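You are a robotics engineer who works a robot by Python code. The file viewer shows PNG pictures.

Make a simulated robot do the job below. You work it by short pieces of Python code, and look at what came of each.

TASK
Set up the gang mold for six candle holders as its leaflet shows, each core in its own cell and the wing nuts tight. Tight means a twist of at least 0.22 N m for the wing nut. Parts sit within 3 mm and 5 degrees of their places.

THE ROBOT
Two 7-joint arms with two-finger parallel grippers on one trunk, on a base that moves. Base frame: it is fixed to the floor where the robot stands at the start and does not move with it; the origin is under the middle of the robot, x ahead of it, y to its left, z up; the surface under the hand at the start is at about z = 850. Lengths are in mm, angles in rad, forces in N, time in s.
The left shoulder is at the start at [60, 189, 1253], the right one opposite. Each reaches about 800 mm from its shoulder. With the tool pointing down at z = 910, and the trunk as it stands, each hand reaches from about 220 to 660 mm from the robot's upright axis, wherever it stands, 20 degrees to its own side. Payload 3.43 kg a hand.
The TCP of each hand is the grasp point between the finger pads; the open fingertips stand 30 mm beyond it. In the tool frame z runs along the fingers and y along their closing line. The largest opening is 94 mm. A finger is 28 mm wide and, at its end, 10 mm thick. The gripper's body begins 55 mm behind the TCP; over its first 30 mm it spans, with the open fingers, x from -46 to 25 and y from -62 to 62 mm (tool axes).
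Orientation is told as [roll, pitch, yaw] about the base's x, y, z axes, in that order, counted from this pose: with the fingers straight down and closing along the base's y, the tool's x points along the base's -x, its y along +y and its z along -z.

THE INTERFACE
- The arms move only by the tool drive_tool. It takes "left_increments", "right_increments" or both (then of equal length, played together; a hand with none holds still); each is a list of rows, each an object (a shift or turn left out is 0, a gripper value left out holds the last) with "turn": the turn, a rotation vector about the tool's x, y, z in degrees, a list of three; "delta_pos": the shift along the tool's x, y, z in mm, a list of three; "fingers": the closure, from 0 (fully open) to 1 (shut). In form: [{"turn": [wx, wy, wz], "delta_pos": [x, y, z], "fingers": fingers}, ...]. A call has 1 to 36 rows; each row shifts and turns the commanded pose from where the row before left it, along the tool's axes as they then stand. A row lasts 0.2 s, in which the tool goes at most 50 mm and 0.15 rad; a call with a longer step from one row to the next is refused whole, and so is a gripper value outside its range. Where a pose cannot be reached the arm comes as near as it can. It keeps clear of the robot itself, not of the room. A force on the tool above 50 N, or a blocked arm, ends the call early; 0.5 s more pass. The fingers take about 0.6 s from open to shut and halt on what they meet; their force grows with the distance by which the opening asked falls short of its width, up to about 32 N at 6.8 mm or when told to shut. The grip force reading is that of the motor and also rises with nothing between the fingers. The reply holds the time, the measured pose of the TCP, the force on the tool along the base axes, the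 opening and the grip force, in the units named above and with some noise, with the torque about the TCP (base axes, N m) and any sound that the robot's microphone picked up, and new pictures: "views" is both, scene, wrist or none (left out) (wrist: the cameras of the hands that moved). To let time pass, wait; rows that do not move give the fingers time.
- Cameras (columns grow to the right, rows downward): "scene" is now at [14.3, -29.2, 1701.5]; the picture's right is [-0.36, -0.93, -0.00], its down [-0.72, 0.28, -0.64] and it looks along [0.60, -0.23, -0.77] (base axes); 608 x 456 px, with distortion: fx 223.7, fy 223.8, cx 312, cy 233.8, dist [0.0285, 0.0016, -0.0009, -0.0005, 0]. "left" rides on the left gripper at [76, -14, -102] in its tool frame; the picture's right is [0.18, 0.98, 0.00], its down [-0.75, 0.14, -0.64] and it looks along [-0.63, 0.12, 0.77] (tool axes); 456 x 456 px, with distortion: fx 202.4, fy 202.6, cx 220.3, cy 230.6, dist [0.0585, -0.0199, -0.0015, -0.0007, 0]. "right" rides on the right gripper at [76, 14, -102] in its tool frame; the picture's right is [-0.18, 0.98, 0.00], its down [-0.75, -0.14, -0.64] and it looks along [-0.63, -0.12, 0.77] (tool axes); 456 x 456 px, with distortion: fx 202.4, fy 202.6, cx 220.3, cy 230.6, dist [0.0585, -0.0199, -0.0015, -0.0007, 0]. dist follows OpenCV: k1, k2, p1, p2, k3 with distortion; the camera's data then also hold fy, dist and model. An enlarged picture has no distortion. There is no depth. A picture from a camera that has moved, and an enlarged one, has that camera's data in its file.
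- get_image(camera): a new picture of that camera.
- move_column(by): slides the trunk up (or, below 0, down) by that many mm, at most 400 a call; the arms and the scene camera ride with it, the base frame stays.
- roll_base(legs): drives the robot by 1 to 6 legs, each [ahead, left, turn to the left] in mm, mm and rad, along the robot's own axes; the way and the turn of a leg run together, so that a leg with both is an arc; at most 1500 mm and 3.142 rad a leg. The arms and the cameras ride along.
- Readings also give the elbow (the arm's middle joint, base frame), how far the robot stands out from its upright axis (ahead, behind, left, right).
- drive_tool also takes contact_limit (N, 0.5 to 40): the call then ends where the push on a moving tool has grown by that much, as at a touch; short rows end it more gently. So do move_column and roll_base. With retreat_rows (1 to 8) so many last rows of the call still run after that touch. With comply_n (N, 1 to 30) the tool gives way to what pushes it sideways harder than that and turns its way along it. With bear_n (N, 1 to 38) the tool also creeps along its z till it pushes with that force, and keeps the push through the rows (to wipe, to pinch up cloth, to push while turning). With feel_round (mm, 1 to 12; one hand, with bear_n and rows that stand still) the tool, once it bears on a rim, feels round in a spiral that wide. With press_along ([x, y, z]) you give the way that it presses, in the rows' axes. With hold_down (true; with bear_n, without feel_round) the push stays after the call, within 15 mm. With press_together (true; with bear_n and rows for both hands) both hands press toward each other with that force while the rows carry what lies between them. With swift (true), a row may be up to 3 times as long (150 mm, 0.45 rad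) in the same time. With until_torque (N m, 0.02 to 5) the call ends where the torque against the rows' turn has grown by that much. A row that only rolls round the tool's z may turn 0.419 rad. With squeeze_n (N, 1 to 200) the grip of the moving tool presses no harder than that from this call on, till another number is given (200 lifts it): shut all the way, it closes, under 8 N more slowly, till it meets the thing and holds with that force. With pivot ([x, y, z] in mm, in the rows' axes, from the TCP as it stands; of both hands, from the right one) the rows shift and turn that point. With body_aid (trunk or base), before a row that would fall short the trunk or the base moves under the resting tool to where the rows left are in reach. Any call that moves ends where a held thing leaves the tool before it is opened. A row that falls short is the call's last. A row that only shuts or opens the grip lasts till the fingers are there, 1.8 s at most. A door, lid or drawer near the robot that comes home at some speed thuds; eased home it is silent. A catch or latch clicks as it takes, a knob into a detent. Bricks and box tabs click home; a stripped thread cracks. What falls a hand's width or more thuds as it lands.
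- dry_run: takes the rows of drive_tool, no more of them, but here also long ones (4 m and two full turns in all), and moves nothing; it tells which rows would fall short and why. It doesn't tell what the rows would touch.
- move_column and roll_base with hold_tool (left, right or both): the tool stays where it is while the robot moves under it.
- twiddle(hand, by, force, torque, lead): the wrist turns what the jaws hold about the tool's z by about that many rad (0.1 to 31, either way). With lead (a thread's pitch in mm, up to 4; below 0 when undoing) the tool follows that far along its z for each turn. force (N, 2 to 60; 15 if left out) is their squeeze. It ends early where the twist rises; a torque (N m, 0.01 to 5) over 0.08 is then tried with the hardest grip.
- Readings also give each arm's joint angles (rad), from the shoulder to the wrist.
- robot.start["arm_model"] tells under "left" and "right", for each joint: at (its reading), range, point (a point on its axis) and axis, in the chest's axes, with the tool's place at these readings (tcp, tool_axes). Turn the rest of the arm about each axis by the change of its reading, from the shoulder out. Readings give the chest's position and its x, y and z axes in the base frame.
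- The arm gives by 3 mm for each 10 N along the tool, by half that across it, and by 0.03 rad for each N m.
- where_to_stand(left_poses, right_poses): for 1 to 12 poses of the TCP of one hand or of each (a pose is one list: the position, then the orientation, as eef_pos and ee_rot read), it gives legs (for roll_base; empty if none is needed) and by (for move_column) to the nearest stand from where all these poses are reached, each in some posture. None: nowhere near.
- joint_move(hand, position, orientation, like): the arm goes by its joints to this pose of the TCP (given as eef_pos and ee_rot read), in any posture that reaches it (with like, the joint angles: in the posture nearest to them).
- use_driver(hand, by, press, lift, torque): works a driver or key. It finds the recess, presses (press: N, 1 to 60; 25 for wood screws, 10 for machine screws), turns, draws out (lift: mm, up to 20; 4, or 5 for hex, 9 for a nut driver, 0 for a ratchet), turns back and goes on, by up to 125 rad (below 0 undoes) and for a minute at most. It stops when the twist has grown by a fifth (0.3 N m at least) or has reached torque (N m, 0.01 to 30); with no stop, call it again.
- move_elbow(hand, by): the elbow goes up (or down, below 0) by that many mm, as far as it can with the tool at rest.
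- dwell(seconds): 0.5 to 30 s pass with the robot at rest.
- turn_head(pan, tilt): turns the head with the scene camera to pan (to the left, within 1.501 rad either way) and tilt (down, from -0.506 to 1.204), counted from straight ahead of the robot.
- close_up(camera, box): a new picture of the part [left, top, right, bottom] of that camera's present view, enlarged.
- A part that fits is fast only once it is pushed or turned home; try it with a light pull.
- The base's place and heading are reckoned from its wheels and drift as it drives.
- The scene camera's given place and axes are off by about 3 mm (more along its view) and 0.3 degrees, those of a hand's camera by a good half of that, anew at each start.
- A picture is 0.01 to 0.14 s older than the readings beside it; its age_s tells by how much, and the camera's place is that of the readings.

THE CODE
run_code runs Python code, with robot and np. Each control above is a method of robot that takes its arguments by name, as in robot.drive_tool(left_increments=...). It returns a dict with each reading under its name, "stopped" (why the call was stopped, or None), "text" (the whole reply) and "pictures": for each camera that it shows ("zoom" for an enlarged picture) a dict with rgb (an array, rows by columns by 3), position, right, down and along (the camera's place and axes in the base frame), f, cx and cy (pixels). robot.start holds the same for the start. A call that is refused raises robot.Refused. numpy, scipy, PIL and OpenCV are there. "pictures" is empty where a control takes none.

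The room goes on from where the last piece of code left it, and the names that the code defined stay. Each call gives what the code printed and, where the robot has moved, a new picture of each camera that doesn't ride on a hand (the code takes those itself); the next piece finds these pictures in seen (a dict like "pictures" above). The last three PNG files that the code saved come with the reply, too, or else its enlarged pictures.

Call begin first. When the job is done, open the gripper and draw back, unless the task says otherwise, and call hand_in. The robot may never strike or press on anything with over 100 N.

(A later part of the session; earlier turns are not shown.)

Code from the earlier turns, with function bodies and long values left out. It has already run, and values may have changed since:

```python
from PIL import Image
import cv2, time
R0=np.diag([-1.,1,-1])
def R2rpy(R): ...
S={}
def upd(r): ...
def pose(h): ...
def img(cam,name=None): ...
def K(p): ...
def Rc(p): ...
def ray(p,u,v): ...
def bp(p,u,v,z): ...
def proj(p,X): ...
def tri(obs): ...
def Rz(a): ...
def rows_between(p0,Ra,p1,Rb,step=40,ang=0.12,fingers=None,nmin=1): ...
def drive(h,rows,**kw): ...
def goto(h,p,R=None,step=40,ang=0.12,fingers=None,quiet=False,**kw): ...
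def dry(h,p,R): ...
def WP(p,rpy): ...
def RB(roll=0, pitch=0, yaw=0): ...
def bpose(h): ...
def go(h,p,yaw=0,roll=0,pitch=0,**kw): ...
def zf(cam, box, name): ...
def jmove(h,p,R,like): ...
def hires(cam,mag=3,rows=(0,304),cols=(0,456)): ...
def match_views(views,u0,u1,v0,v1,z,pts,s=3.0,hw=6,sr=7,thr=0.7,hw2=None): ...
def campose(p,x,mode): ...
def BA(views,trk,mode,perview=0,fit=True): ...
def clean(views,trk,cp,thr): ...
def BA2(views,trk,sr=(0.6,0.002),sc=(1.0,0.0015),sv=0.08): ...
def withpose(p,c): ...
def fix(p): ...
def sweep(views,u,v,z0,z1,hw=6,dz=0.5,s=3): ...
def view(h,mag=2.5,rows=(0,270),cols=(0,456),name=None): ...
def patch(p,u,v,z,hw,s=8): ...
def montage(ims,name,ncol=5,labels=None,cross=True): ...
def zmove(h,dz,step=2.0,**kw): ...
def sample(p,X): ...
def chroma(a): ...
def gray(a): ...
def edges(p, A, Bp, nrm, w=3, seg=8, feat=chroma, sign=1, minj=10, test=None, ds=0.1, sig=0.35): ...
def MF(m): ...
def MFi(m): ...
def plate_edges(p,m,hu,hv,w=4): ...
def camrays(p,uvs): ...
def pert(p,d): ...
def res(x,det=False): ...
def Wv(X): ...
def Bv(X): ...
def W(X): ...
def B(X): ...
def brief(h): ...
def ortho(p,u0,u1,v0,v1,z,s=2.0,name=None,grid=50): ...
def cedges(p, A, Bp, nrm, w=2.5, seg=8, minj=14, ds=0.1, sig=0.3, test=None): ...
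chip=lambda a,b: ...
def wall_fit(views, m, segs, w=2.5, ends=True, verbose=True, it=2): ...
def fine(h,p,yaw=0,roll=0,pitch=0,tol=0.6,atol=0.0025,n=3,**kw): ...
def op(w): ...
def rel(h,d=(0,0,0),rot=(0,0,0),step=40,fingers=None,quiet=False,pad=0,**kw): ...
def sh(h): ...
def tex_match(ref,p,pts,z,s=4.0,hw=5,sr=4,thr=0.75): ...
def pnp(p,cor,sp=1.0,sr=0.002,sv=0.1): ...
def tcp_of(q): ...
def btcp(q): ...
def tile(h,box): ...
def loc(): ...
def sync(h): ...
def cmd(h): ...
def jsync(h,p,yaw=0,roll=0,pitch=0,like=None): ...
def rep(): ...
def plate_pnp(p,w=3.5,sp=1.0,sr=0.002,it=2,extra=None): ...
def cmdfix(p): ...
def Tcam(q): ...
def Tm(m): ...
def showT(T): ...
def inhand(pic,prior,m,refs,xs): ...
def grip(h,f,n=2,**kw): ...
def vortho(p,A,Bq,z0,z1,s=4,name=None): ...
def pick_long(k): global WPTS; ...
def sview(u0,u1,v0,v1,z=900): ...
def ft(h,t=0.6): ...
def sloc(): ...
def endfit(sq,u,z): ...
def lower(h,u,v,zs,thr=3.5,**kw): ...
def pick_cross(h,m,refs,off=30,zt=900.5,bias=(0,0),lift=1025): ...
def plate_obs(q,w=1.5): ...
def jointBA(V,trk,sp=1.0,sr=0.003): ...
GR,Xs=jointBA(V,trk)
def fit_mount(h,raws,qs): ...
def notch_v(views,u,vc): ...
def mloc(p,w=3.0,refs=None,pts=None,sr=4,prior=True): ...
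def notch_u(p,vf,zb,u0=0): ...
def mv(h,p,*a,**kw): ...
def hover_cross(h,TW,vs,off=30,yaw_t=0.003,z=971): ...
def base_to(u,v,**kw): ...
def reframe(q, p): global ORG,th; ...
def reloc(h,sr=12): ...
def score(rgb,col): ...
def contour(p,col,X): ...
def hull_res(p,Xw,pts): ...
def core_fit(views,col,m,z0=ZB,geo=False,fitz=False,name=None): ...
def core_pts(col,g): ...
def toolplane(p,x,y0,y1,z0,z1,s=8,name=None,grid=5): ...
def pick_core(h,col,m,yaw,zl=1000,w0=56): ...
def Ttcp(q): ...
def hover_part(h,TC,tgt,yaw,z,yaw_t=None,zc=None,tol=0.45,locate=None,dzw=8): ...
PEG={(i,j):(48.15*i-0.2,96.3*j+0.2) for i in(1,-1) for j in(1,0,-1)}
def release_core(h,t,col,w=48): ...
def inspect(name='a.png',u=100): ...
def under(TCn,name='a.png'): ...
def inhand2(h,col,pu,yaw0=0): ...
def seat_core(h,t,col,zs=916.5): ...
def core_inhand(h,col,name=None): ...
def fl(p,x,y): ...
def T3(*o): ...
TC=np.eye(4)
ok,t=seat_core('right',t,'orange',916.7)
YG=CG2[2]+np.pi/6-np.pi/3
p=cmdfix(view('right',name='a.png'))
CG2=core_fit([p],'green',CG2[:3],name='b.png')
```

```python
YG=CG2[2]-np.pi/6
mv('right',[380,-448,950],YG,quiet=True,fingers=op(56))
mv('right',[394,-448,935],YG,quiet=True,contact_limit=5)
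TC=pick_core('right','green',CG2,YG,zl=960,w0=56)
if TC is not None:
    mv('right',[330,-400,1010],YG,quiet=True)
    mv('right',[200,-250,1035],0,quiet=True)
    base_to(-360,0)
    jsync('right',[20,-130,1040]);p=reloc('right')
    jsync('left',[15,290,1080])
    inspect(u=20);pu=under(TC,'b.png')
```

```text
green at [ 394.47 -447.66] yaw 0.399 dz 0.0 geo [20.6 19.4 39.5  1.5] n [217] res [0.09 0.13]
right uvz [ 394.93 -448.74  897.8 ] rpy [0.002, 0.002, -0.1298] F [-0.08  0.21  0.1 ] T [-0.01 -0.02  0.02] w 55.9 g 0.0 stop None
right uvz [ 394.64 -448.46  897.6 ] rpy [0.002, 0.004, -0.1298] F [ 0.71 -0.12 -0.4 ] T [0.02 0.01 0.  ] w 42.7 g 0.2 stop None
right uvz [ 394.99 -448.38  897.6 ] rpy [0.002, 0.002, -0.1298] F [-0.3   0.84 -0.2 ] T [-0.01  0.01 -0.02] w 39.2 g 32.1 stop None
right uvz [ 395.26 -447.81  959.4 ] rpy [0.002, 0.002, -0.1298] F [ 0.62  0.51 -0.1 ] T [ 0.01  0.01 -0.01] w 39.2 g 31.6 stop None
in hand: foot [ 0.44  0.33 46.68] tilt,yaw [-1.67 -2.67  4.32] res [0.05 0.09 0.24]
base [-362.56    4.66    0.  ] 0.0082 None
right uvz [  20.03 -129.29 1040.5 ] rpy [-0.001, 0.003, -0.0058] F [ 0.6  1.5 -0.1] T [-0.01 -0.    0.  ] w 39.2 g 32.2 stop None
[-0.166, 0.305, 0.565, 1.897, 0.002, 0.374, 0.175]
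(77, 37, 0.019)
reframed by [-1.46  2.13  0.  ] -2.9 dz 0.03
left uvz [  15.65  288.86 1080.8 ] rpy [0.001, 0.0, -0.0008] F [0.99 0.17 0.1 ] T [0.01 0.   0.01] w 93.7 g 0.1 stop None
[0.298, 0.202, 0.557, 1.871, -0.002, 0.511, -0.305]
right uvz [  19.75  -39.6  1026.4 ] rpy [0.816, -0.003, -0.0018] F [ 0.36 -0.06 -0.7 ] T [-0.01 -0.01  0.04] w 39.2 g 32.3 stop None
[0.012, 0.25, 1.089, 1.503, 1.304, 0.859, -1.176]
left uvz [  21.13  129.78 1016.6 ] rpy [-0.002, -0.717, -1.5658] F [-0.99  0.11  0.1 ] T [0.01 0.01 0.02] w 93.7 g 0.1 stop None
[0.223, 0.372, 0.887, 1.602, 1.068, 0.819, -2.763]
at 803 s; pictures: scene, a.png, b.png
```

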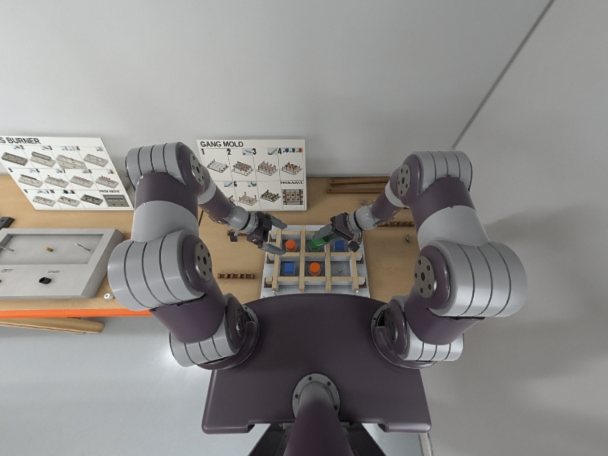

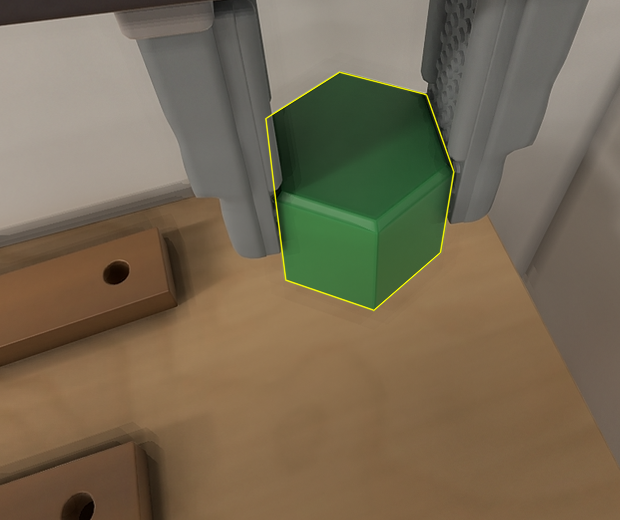

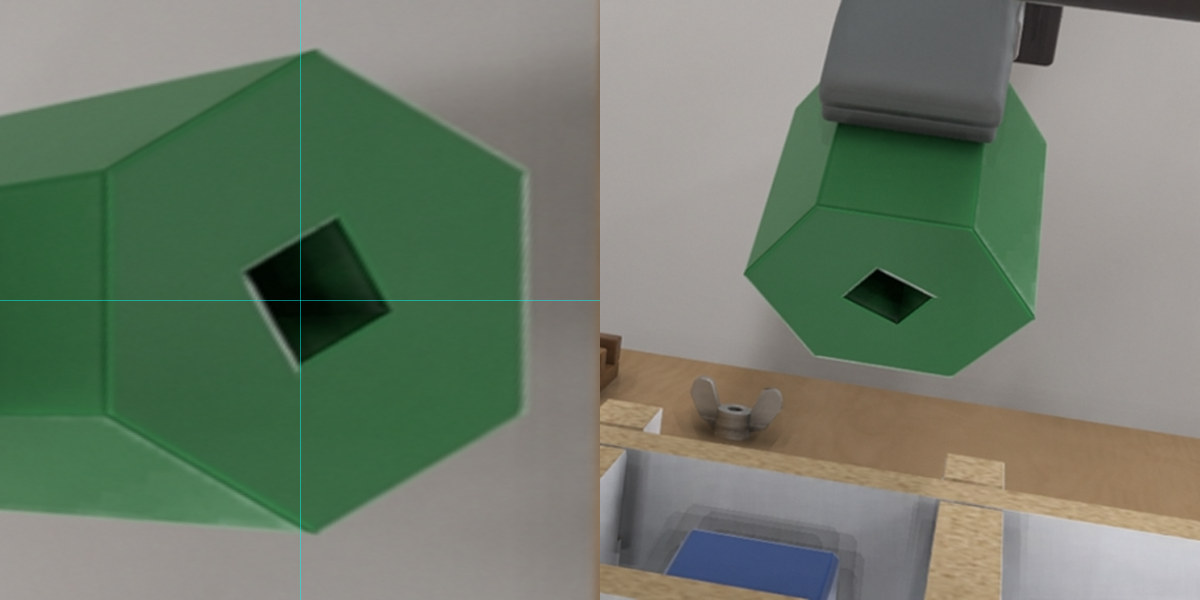

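```python
mv('left',[20,260,1060],-np.pi/2,quiet=True)
mv('right',[20,-60,1030],0,pad=1,quiet=True)
mv('left',[15,300,1070],0,quiet=True)
TC=core_inhand('right','green')
t,Tw,q=hover_part('right',TC,PEG[-1,-1],-np.pi/6-0.004,978);print(S['right_joint angles'])
ok,t=seat_core('right',t,'green',916.3);print(S['right_joint angles'])
if ok: release_core('right',t,'green',46)
```

```text
in hand: foot [ 0.99  0.3  46.39] tilt,yaw [ -0.27 -21.03   3.1 ] res [0.09 0.2  1.97]
(61, 25, 0.053) [-49.1  -95.88 931.56] [ -18.67    3.52 1048.42]
(66, 26, 0.065) [-48.01 -96.66 931.67] [ -23.39    1.9  1051.2 ]
(63, 27, 0.048) [-47.68 -95.83 931.51] [ -21.66    4.4  1054.01]
[-0.346, 0.398, 0.656, 2.035, -0.047, 0.052, 0.923]
927.8 [-47.95 -97.93 927.2 ] [-0.05 -0.64 -0.4 ] [0.02 0.02 0.03]
924.8 [-47.99 -96.52 925.6 ] [ 0.95 -1.18  0.  ] [-0.01 -0.01  0.05]
922.3 [-48.14 -98.57 922.9 ] [ 0.64 -0.05  0.3 ] [ 0.05 -0.05 -0.01]
919.8 [-47.31 -95.51 921.  ] [1.52 1.17 0.7 ] [ 0.09 -0.05  0.04]
917.3 [-48.27 -96.53 917.8 ] [1.46 0.82 0.  ] [ 0.06 -0.03  0.08]
right uvz [-48.95 -97.68 917.3 ] rpy [-0.001, 0.0, -0.5228] F [ 0.41 -1.9   7.1 ] T [ 0.07 -0.06 -0.02] w 39.2 g 32.0 stop None
[-0.347, 0.414, 0.977, 1.737, -0.145, 0.012, 1.023]
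right uvz [-49.02 -97.47 917.8 ] rpy [-0.004, 0.0, -0.5228] F [ 0.13  0.43 -0.2 ] T [0.01 0.06 0.01] w 45.9 g 0.0 stop None
right uvz [-48.15 -95.96 985.5 ] rpy [0.001, -0.003, -0.5278] F [ 0.08 -0.21 -0.3 ] T [-0.02  0.02  0.02] w 45.8 g 0.0 stop None
green at [-48.26 -96.22] yaw 0.008 dz 0.54 geo [20.6 19.4 39.5  1.5] n [221] res [0.21 0.48]
at 834 s; pictures: scene, a.png, b.png
```

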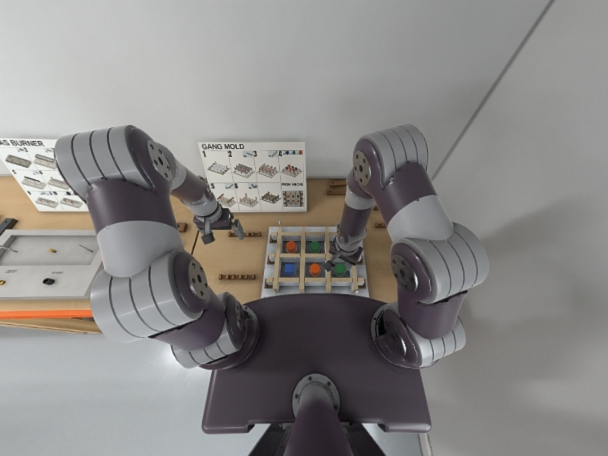

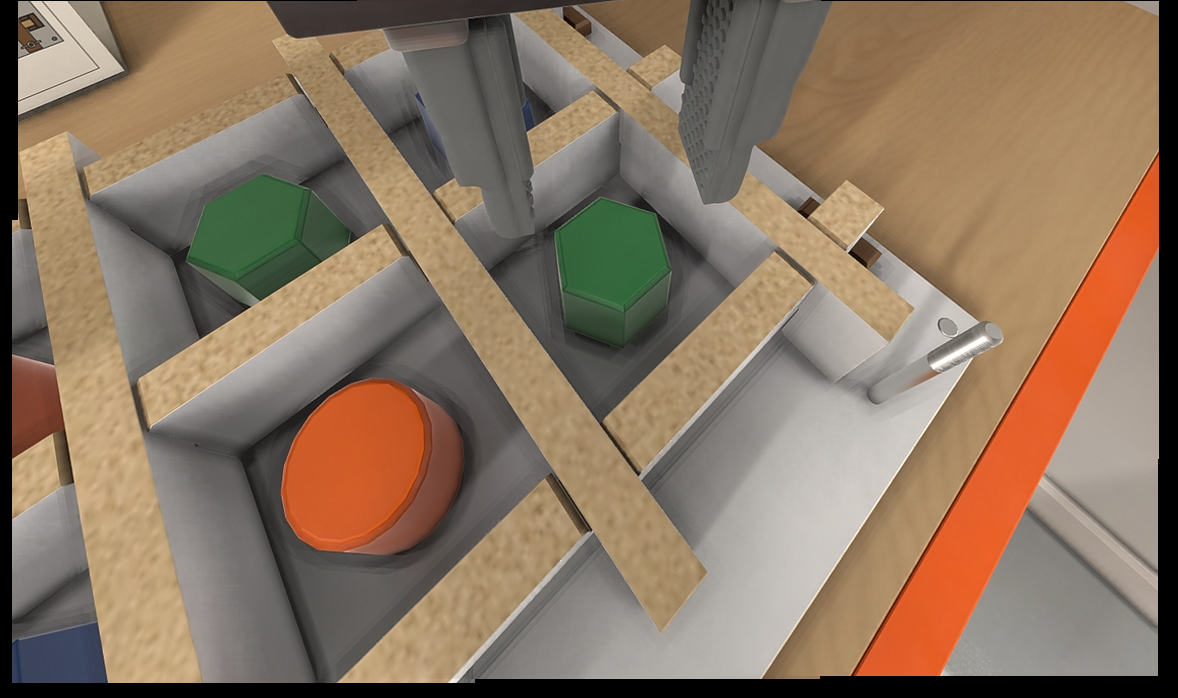

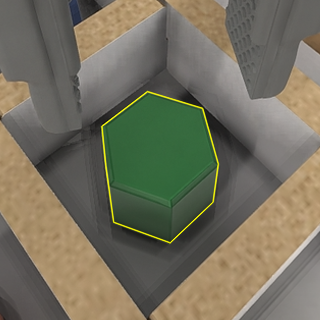

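```python
mv('right',[20,-130,1040],0,quiet=True,fingers=0)
ST0={(i,j):(142.0*i-0.2,144.4*j+0.2) for i in(1,-1) for j in(1,-1)}
montage([patch(x,*ST0[k],951,9,8) for k in ST0 for x in GR],'a.png',9,labels=[i for k in ST0 for i in range(len(GR))])
print([B(g['position']) for g in GR])
```

```text
[array([ -15.14,  183.97, 1162.63]), array([ -95.24,  104.82, 1172.55]), array([ -94.47,  -15.65, 1172.38]), array([ -80.72,  -84.11, 1162.94]), array([ -46.35, -106.81, 1184.9 ]), array([ -15.33, -181.96, 1164.  ]), array([  16.74,   59.88, 1182.26]), array([ -99.6 ,    5.68, 1172.77]), array([ -15.29,  -81.13, 1153.39])]
at 835 s; pictures: scene, a.png
```

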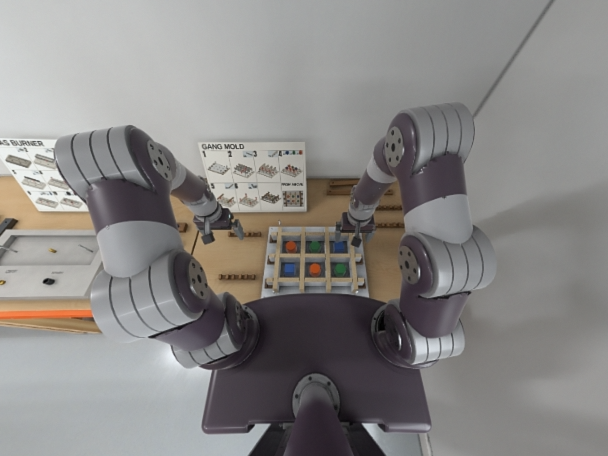

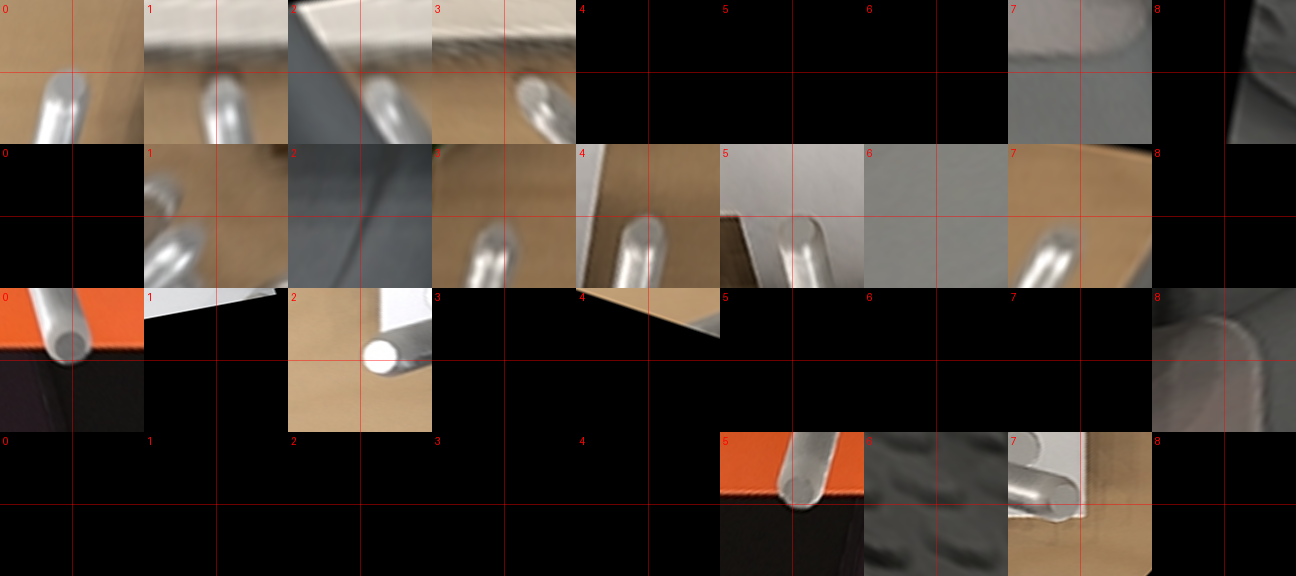

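```python
sel={(1,1):[0,1,2,3],(1,-1):[1,3,4,5],(-1,1):[0,2,0,2],(-1,-1):[5,7,5,7]}
montage([patch(GR[i],*ST0[k],948,6,16) for k in ST0 for i in sel[k]],'a.png',4)
```

```text
at 835 s; pictures: a.png
```

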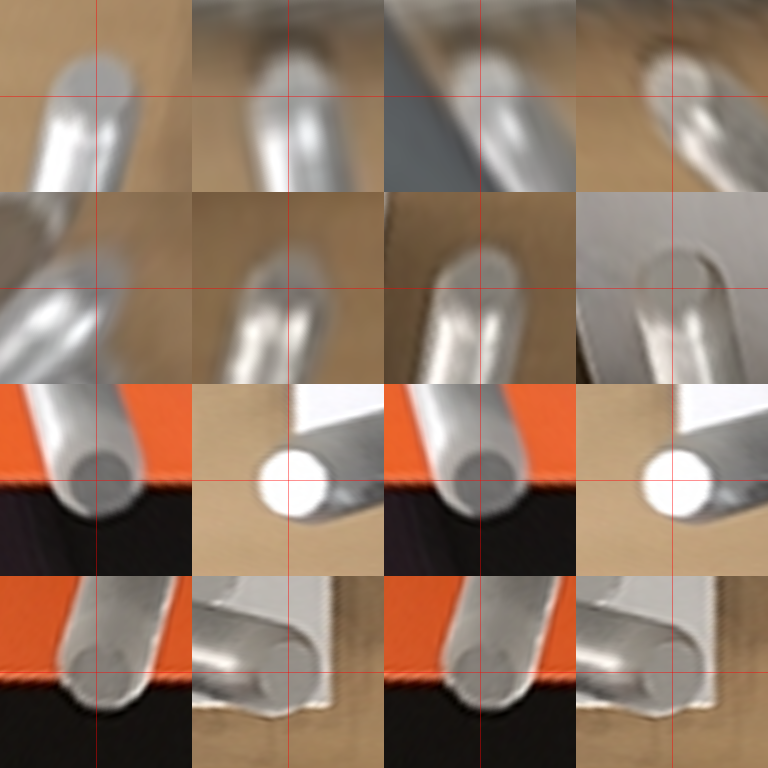

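```python
ST={(1,1):(142.1,144.4),(1,-1):(142.1,-144.3),(-1,1):(-142.3,144.3),(-1,-1):(-142.3,-144.3)};ZS=948.3
base_to(-172,-40)
jsync('right',[170,-130,1060]);p=reloc('right')
jsync('left',[200,260,1080])
def hole(p,u,v,z,hw=9,s=10,r=4.3):
    o=ortho(p,u-hw,u+hw,v-hw,v+hw,z,s).astype('f4');g=cv2.GaussianBlur(o[...,0],(0,0),1.5)
    if o.max(-1).min()<2: return None
    yy,xx=np.mgrid[-60:61,-60:61];d=np.hypot(yy,xx)/s;k=((d>r)&(d<r+1.5))*1.0;k/=k.sum();k2=((d<=r)&(d>r-1.5))*1.0;k-=k2/k2.sum()
    m=cv2.filter2D(g,-1,k.astype('f4'),borderType=cv2.BORDER_REPLICATE);_,mv_,_,(x,y)=cv2.minMaxLoc(m)
    return np.array([u+hw-y/s,v+hw-x/s,z]),mv_
mv('right',[350,-220,1010],0,pad=1);print(S['right_joint angles']);HV=[cmdfix(view('right',name='a.png'))]
mv('right',[360,-120,990],0,pad=1,quiet=True);HV.append(cmdfix(view('right')))
mv('right',[360,-340,990],0,pad=1,quiet=True);HV.append(cmdfix(view('right')))
H0=[(359.3,-75.4),(359.5,-358.3),(414.1,-90.4),(425.5,-372.8)]
montage([patch(p,*h_,864.3,12,8) for p in HV for h_ in H0],'b.png',4)
for h_ in H0: print([hole(p,*h_,864.3) for p in HV])
```

```text
base [-162.91  -41.35    0.  ] 0.0092 None
right uvz [ 170.24 -129.78 1060.9 ] rpy [-0.001, -0.004, 0.0032] F [-0.71 -0.02  0.2 ] T [ 0.03 -0.03 -0.01] w 93.8 g 0.1 stop None
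[-0.346, 0.325, 0.375, 2.145, -0.002, 0.295, 0.354]
(44, 46, 0.025)
reframed by [ 3.25 -1.64  0.  ] -1.0 dz -0.64
left uvz [ 199.24  260.61 1079.9 ] rpy [-0.001, 0.0, 0.0042] F [ 0.2  0.5 -0.1] T [0.   0.   0.01] w 93.7 g 0.0 stop None
[0.339, 0.108, 0.752, 1.74, 0.002, 0.538, -0.347]
right uvz [ 349.52 -220.13 1011.4 ] rpy [0.001, 0.005, 0.0062] F [ 0.1  -0.92 -1.1 ] T [ 0.01 -0.01  0.05] w 93.8 g 0.0 stop None
[-0.01, 0.822, 0.213, 1.489, 0.003, 0.62, 0.012]
[(array([360. , -72.7, 864.3]), 72.93382263183594), None, None]
[(array([ 360.6, -357.3,  864.3]), 59.85340881347656), (array([ 361.4, -357.9,  864.3]), 71.7610092163086), None]
[None, (array([416.3, -88.2, 864.3]), 77.16680908203125), None]
[(array([ 422.8, -374.9,  864.3]), 13.840030670166016), (array([ 428.7, -372.8,  864.3]), 66.4900894165039), (array([ 427.8, -371.6,  864.3]), 65.48494720458984)]
at 846 s; pictures: scene, a.png, b.png
```

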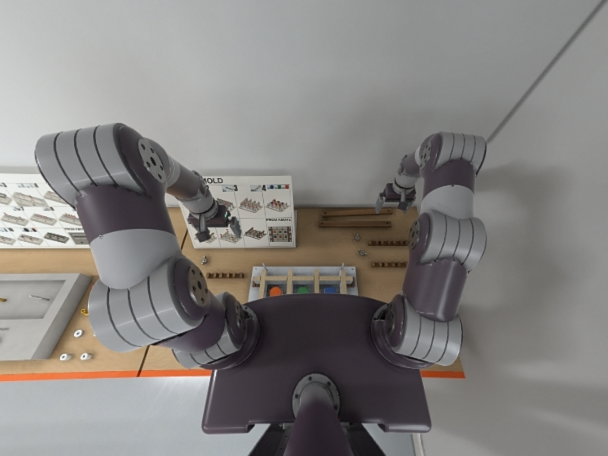

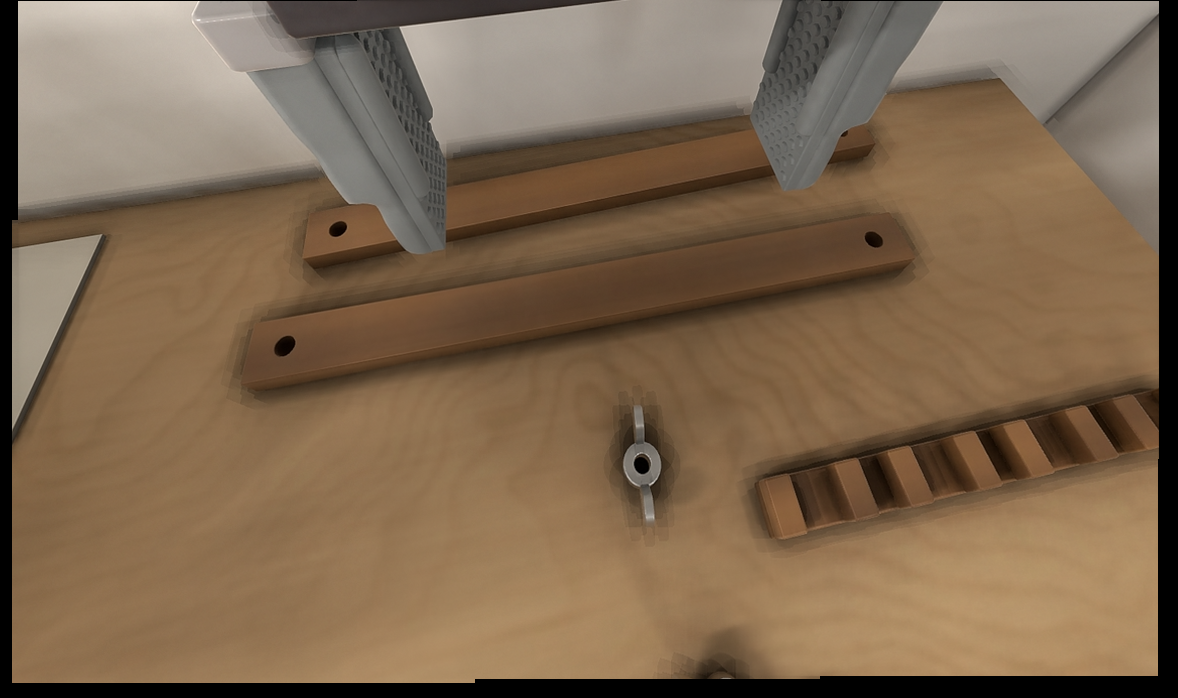

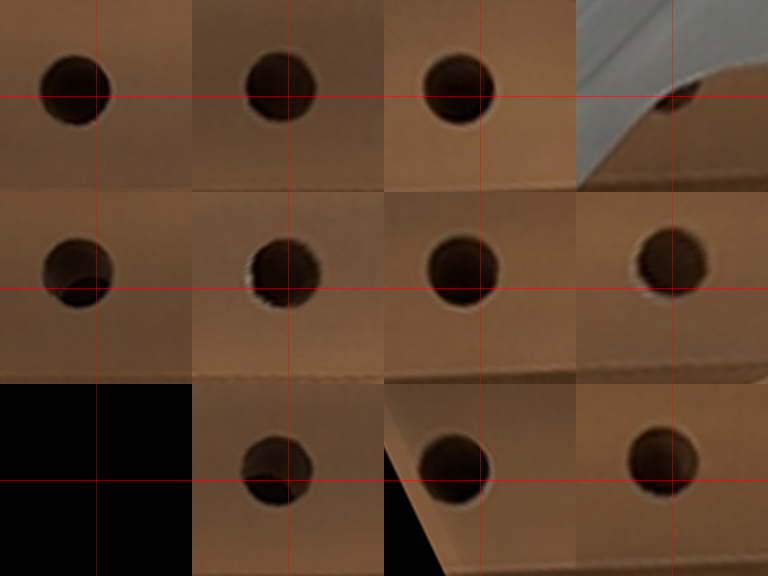

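```python
def hole(p,u,v,z,hw=9,s=10,r=4.4):
    o=ortho(p,u-hw,u+hw,v-hw,v+hw,z,s).astype('f4');g=cv2.GaussianBlur(o[...,0],(0,0),1.5)
    if o[::o.shape[0]-1,::o.shape[1]-1].max(-1).min()<2: return None
    yy,xx=np.mgrid[-62:63,-62:63];d=np.hypot(yy,xx)/s;k=((d>r)&(d<r+1.5))*1.0;k/=k.sum();k2=((d<=r)&(d>r-1.5))*1.0;k-=k2/k2.sum()
    m=cv2.filter2D(g,-1,k.astype('f4'),borderType=cv2.BORDER_REPLICATE);_,mv_,_,(x,y)=cv2.minMaxLoc(m)
    return np.array([u+hw-y/s,v+hw-x/s,z]) if mv_>30 else None
def hole3(views,u,v,z,hw=9):
    o=[(p,*proj(p,W(X))[0]) for p in views for X in [hole(p,u,v,z,hw)] if X is not None]
    if len(o)<2: return None
    X,e=tri(o);return B(X),e
for h_ in H0: print(hole3(HV,*h_,865),[hole(p,*h_,865) for p in HV])
def bar_from(views,h1,h2,z=865):
    a=np.mean([X for X in[hole(p,*h1,z) for p in views] if X is not None],0);b=np.mean([X for X in[hole(p,*h2,z) for p in views] if X is not None],0)
    m=np.r_[(a[:2]+b[:2])/2,np.arctan2(b[1]-a[1],b[0]-a[0]),z];print('bar',m[:2],round(m[2],4),np.linalg.norm(a-b));return m
BA1=bar_from(HV,H0[0],H0[1]);BA2_=bar_from(HV,H0[2],H0[3])
mv('right',[*BA1[:2],950],BA1[2]+0.02,quiet=True,fingers=op(42))
mv('right',[*BA1[:2],915],BA1[2],pad=1)
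p=cmdfix(view('right',name='a.png'));ortho(p,320,440,-260,-120,865,5,'b.png',grid=10);
```

```text
(array([360.21, -73.29, 865.53]), [0.57, 0.57]) [array([359.8, -73.1, 865. ]), array([361. , -73.2, 865. ]), None]
(array([ 360.55, -356.78,  865.24]), [0.22, 0.44, 0.22]) [array([ 360.4, -356.9,  865. ]), array([ 361.1, -357.2,  865. ]), array([ 360.4, -356.8,  865. ])]
(array([414.68, -88.4 , 865.97]), [0.55, 0.55]) [array([414.6, -88.1, 865. ]), array([415.9, -88.3, 865. ]), None]
(array([ 427.7 , -371.49,  865.23]), [0.38, 0.38]) [None, array([ 428.3, -372. ,  865. ]), array([ 427.4, -371.5,  865. ])]
bar [ 360.52 -215.06] -1.57 283.8167625814625
bar [ 421.55 -229.98] -1.5264 283.82981256379674
right uvz [ 359.18 -216.32  914.9 ] rpy [-0.002, -0.004, -1.5738] F [-0.29  0.13 -0.7 ] T [ 0.01 -0.04 -0.02] w 42.4 g 0.1 stop None
at 850 s; pictures: scene, a.png, b.png
```

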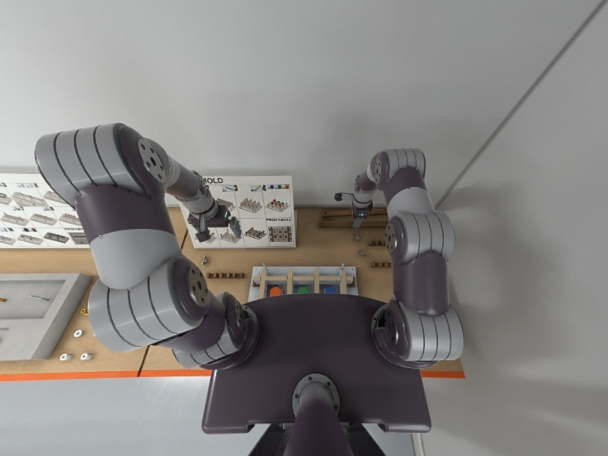

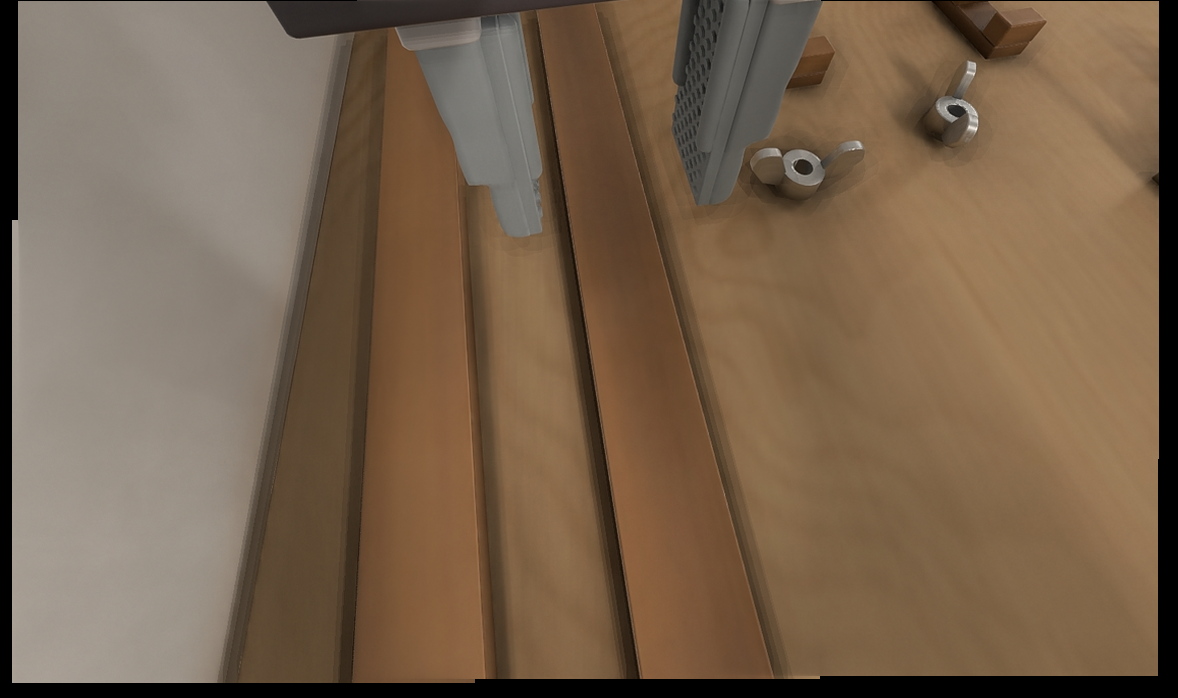

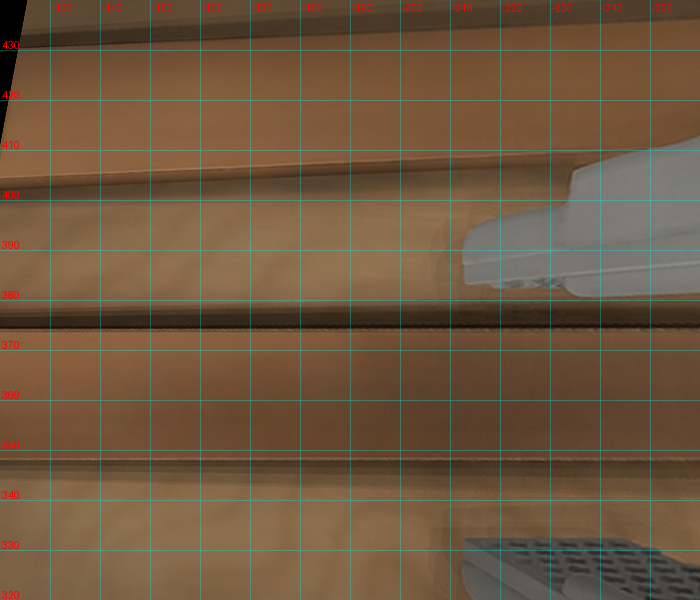

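```python
r=mv('right',[361.2,-215,883.3],BA1[2],step=6,contact_limit=4)
if not r['stopped']:
    grip('right',op(30));grip('right',1.0,3)
    mv('right',[360,-215,905],step=8,quiet=True)
    mv('right',[340,-215,1010],step=25,pad=1)
    gq=view('right',name='a.png')
    mv('right',[200,-170,1030],quiet=True)
    base_to(-385,0)
    jsync('right',[-10,-130,1040],-np.pi/2);p=reloc('right')
    jsync('left',[0,380,1070])
    mv('right',[0,-20,1020],-np.pi/2,quiet=True)
    mv('right',[0,0,1010],0.02,quiet=True)
    mv('right',[0,144.4,1005],0.02,quiet=True)
    mv('right',[0,144.4,992],0,pad=1,step=5);print(S['right_joint angles'])
    q=mloc(view('right',name='b.png'));print(q['fit'],btcp(q))
```

```text
right uvz [ 360.34 -214.94  882.5 ] rpy [-0.003, -0.004, -1.5738] F [-0.28 -0.01 -0.4 ] T [-0.01  0.02 -0.03] w 42.4 g 0.1 stop None
right uvz [ 360.33 -214.66  882.6 ] rpy [-0.003, -0.004, -1.5738] F [ 0.36 -0.06 -0.7 ] T [-0.01 -0.01  0.01] w 30.1 g 0.1 stop None
right uvz [ 360.14 -215.3   882.2 ] rpy [-0.003, -0.003, -1.5728] F [-0.06 -0.5   0.8 ] T [0.18 0.03 0.01] w 25.3 g 32.1 stop None
right uvz [ 339.64 -215.75 1009.4 ] rpy [-0.003, -0.003, -1.5728] F [ 0.93 -0.47 -1.8 ] T [-0.03 -0.06 -0.01] w 25.3 g 31.9 stop None
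base [-388.58    1.41    0.  ] 0.0132 None
right uvz [ -10.04 -129.46 1038.4 ] rpy [-0.003, -0.003, -1.5728] F [-0.5  0.2 -0.5] T [0. 0. 0.] w 25.3 g 31.9 stop None
[-0.176, 0.384, 0.459, 1.963, -0.01, 0.337, 1.77]
(44, 47, 0.051)
reframed by [-2.96  1.35  0.  ] -0.4 dz -1.17
left uvz [  -0.67  379.55 1068.7 ] rpy [-0.006, 0.0, 0.0055] F [ 0.15 -0.14  0.1 ] T [ 0.01 -0.03 -0.02] w 93.7 g 0.1 stop None
[0.524, 0.278, 0.695, 1.55, 0.007, 0.621, -0.536]
right uvz [ -0.69 144.48 990.8 ] rpy [-0.001, 0.003, 0.0055] F [ 0.15 -0.14  0.1 ] T [0. 0. 0.] w 25.3 g 31.9 stop None
[-0.789, 0.855, 0.305, 1.361, 0.002, 0.621, 0.794]
(58, 27, 0.029) (array([ -0.63, 144.88, 992.13]), array([-0.  ,  0.  ,  0.01]))
at 870 s; pictures: scene, a.png, b.png
```

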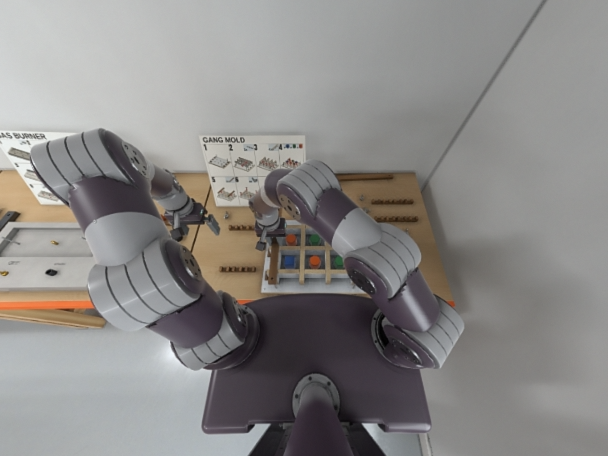

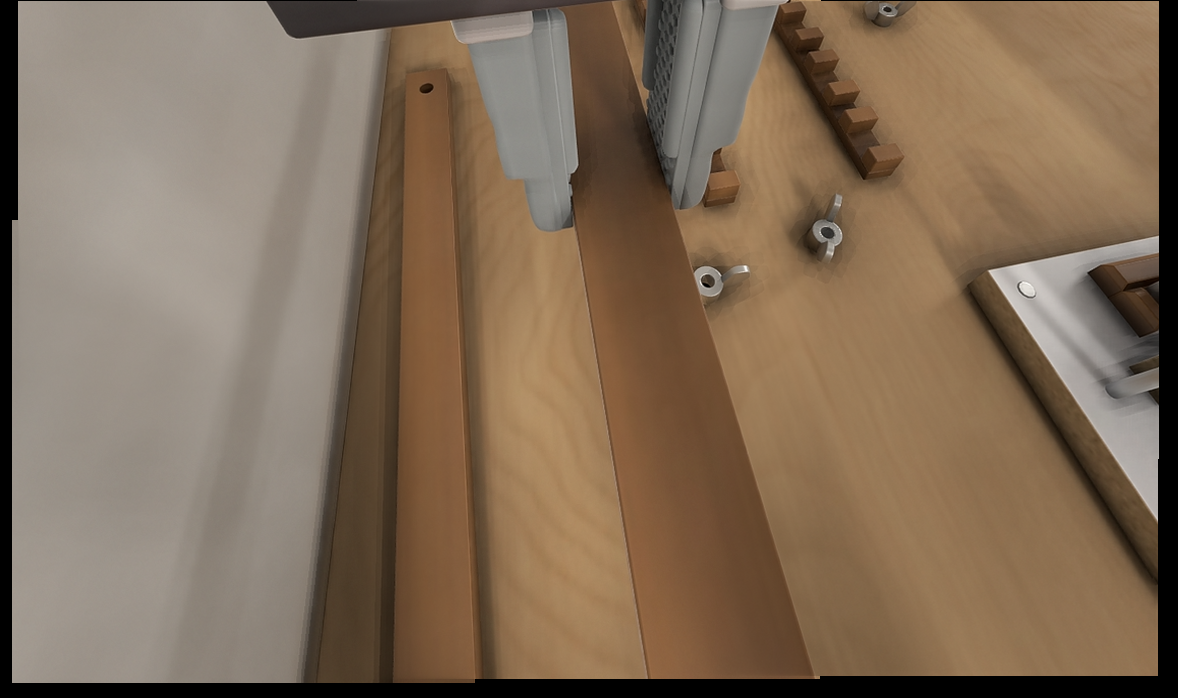

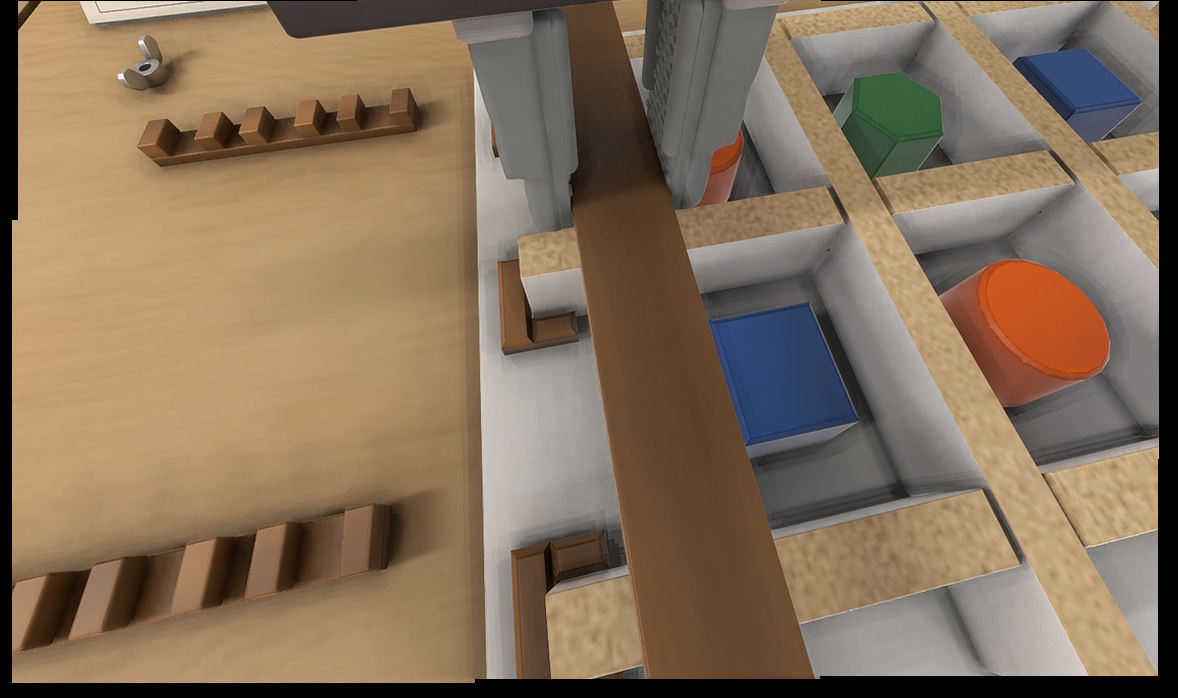

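```python
def bar_check(vs,zt,h='left',sg=1,dv=140):
    V=[]
    for u in(50,-60):
        mv(h,[u,vs+sg*dv,1050],-sg*np.pi/2,roll=-sg*0.3,pad=1,quiet=True,fingers=1.0);V.append(mloc(view(h)))
    print([v['fit'] for v in V],S[h+'_joint angles'])
    Image.fromarray(V[0]['rgb'][::-1,::-1]).save('a.png')
    montage([patch(p,u,vs,zt,14,8) for p in V for u in(142.1,-142.3)],'b.png',4)
    o=[hole3(V,u,vs,zt,hw=12) for u in(142.1,-142.3)];print(o);return o,V
o,V=bar_check(144.4,974.5)
```

```text
[(17, 67, 0.067), (26, 74, 0.138)] [0.522, 0.075, 0.927, 1.703, 0.442, 0.637, -2.489]
[(array([142.02, 145.25, 973.53]), [0.1, 0.1]), (array([-142.88,  143.3 ,  974.96]), [0.02, 0.02])]
at 876 s; pictures: scene, a.png, b.png
```

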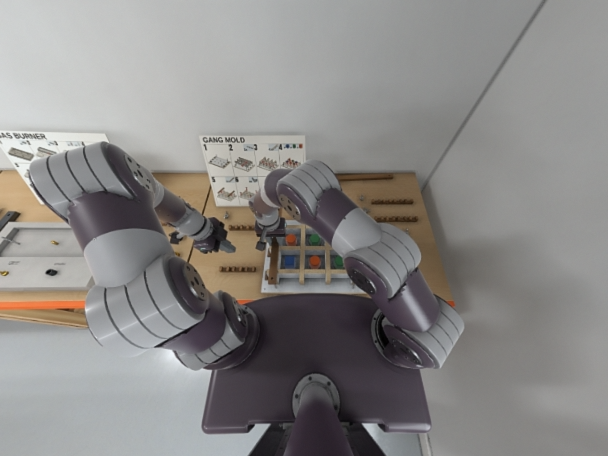

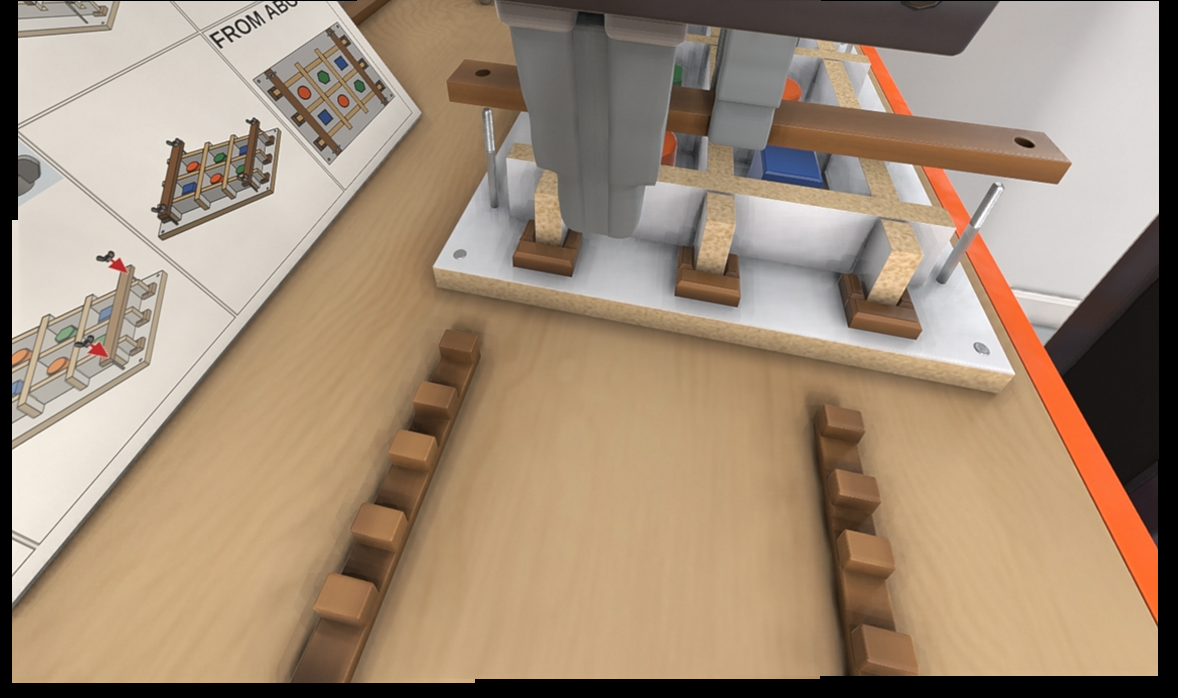

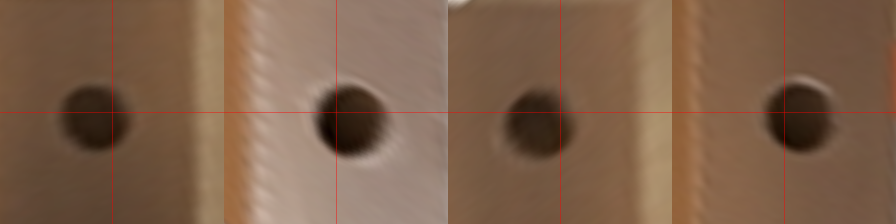

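```python
mv('right',[0.3,144.3,996],-0.022,quiet=True)
mv('right',[0.3,144.3,988],-0.002,pad=1,step=4)
q=mloc(view('right'));a,e=btcp(q);print(q['fit'],a,e*1000)
ql=mloc(view('left'));print([hole(ql,u,144.4,z,hw=12) for u,z in((142.1,973.5-992.13+a[2]),(-142.3,975-992.13+a[2]))])
```

```text
right uvz [ -0.14 144.92 987.5 ] rpy [0.005, -0.001, -0.0055] F [ 0.57 -0.27 -1.3 ] T [-0.01 -0.01  0.01] w 25.3 g 31.9 stop None
(52, 25, 0.031) [  0.43 144.74 987.48] [ 0.42 -4.23 -3.68]
[array([144.9 , 141.9 , 968.85]), array([-141.9 ,  144.7 ,  970.35])]
at 878 s; pictures: scene, 1773_zoom.png, 1774_zoom.png, 1775_zoom.png
```

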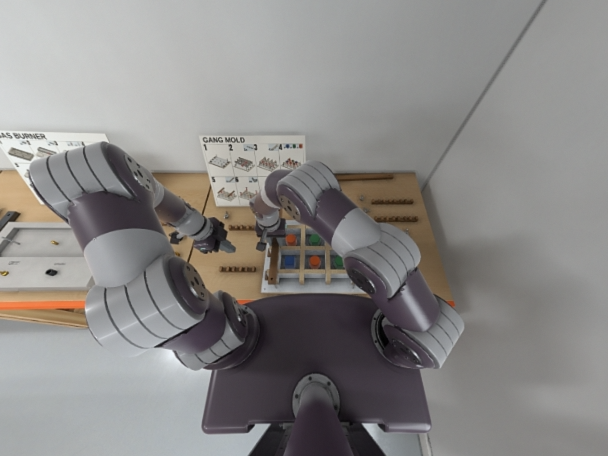

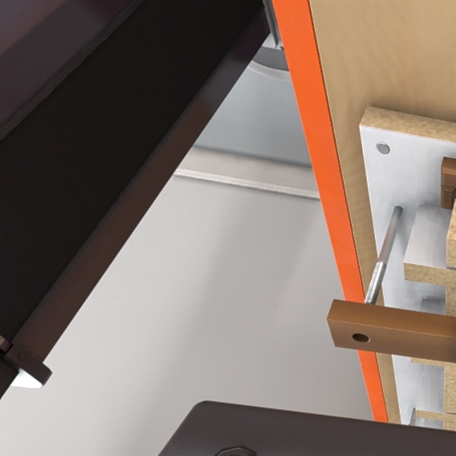

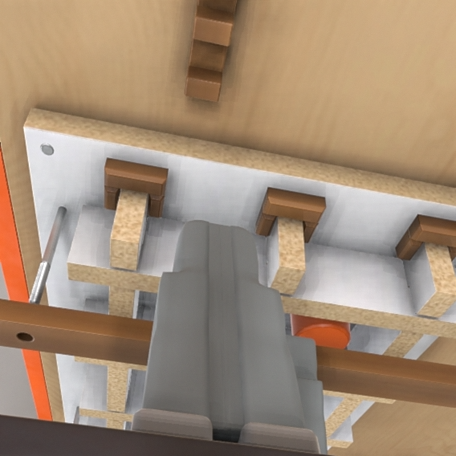

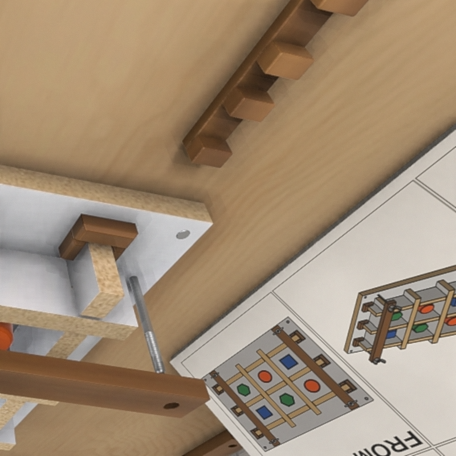

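```python
ok=lower('right',-0.3,144.5,(982,979,976,972,966,960,955),thr=2.5)
ql=mloc(view('left',name='a.png'))
```

```text
982 [ -0.33 144.14 982.9 ] [-0.13 -0.29 -0.3 ] [ 0.04 -0.02  0.01]
979 [ -0.46 143.85 980.4 ] [-0.06 -0.36 -0.3 ] [ 0.03  0.03 -0.01]
976 [ -0.89 143.98 975.8 ] [0.06 0.5  0.1 ] [0.02 0.05 0.01]
972 [ -1.38 144.03 972.3 ] [ 0.21  0.08 -1.  ] [-0.    0.03  0.03]
966 [ -1.84 142.82 967.1 ] [-0.27 -0.57  0.3 ] [0.03 0.06 0.01]
960 [ -1.48 144.95 960.5 ] [ 0.37 -0.48 -0.2 ] [0.02 0.01 0.02]
955 [  0.74 143.81 955.7 ] [ 0.19  0.64 -1.  ] [-0.01  0.02  0.02]
at 891 s; pictures: scene, a.png
```

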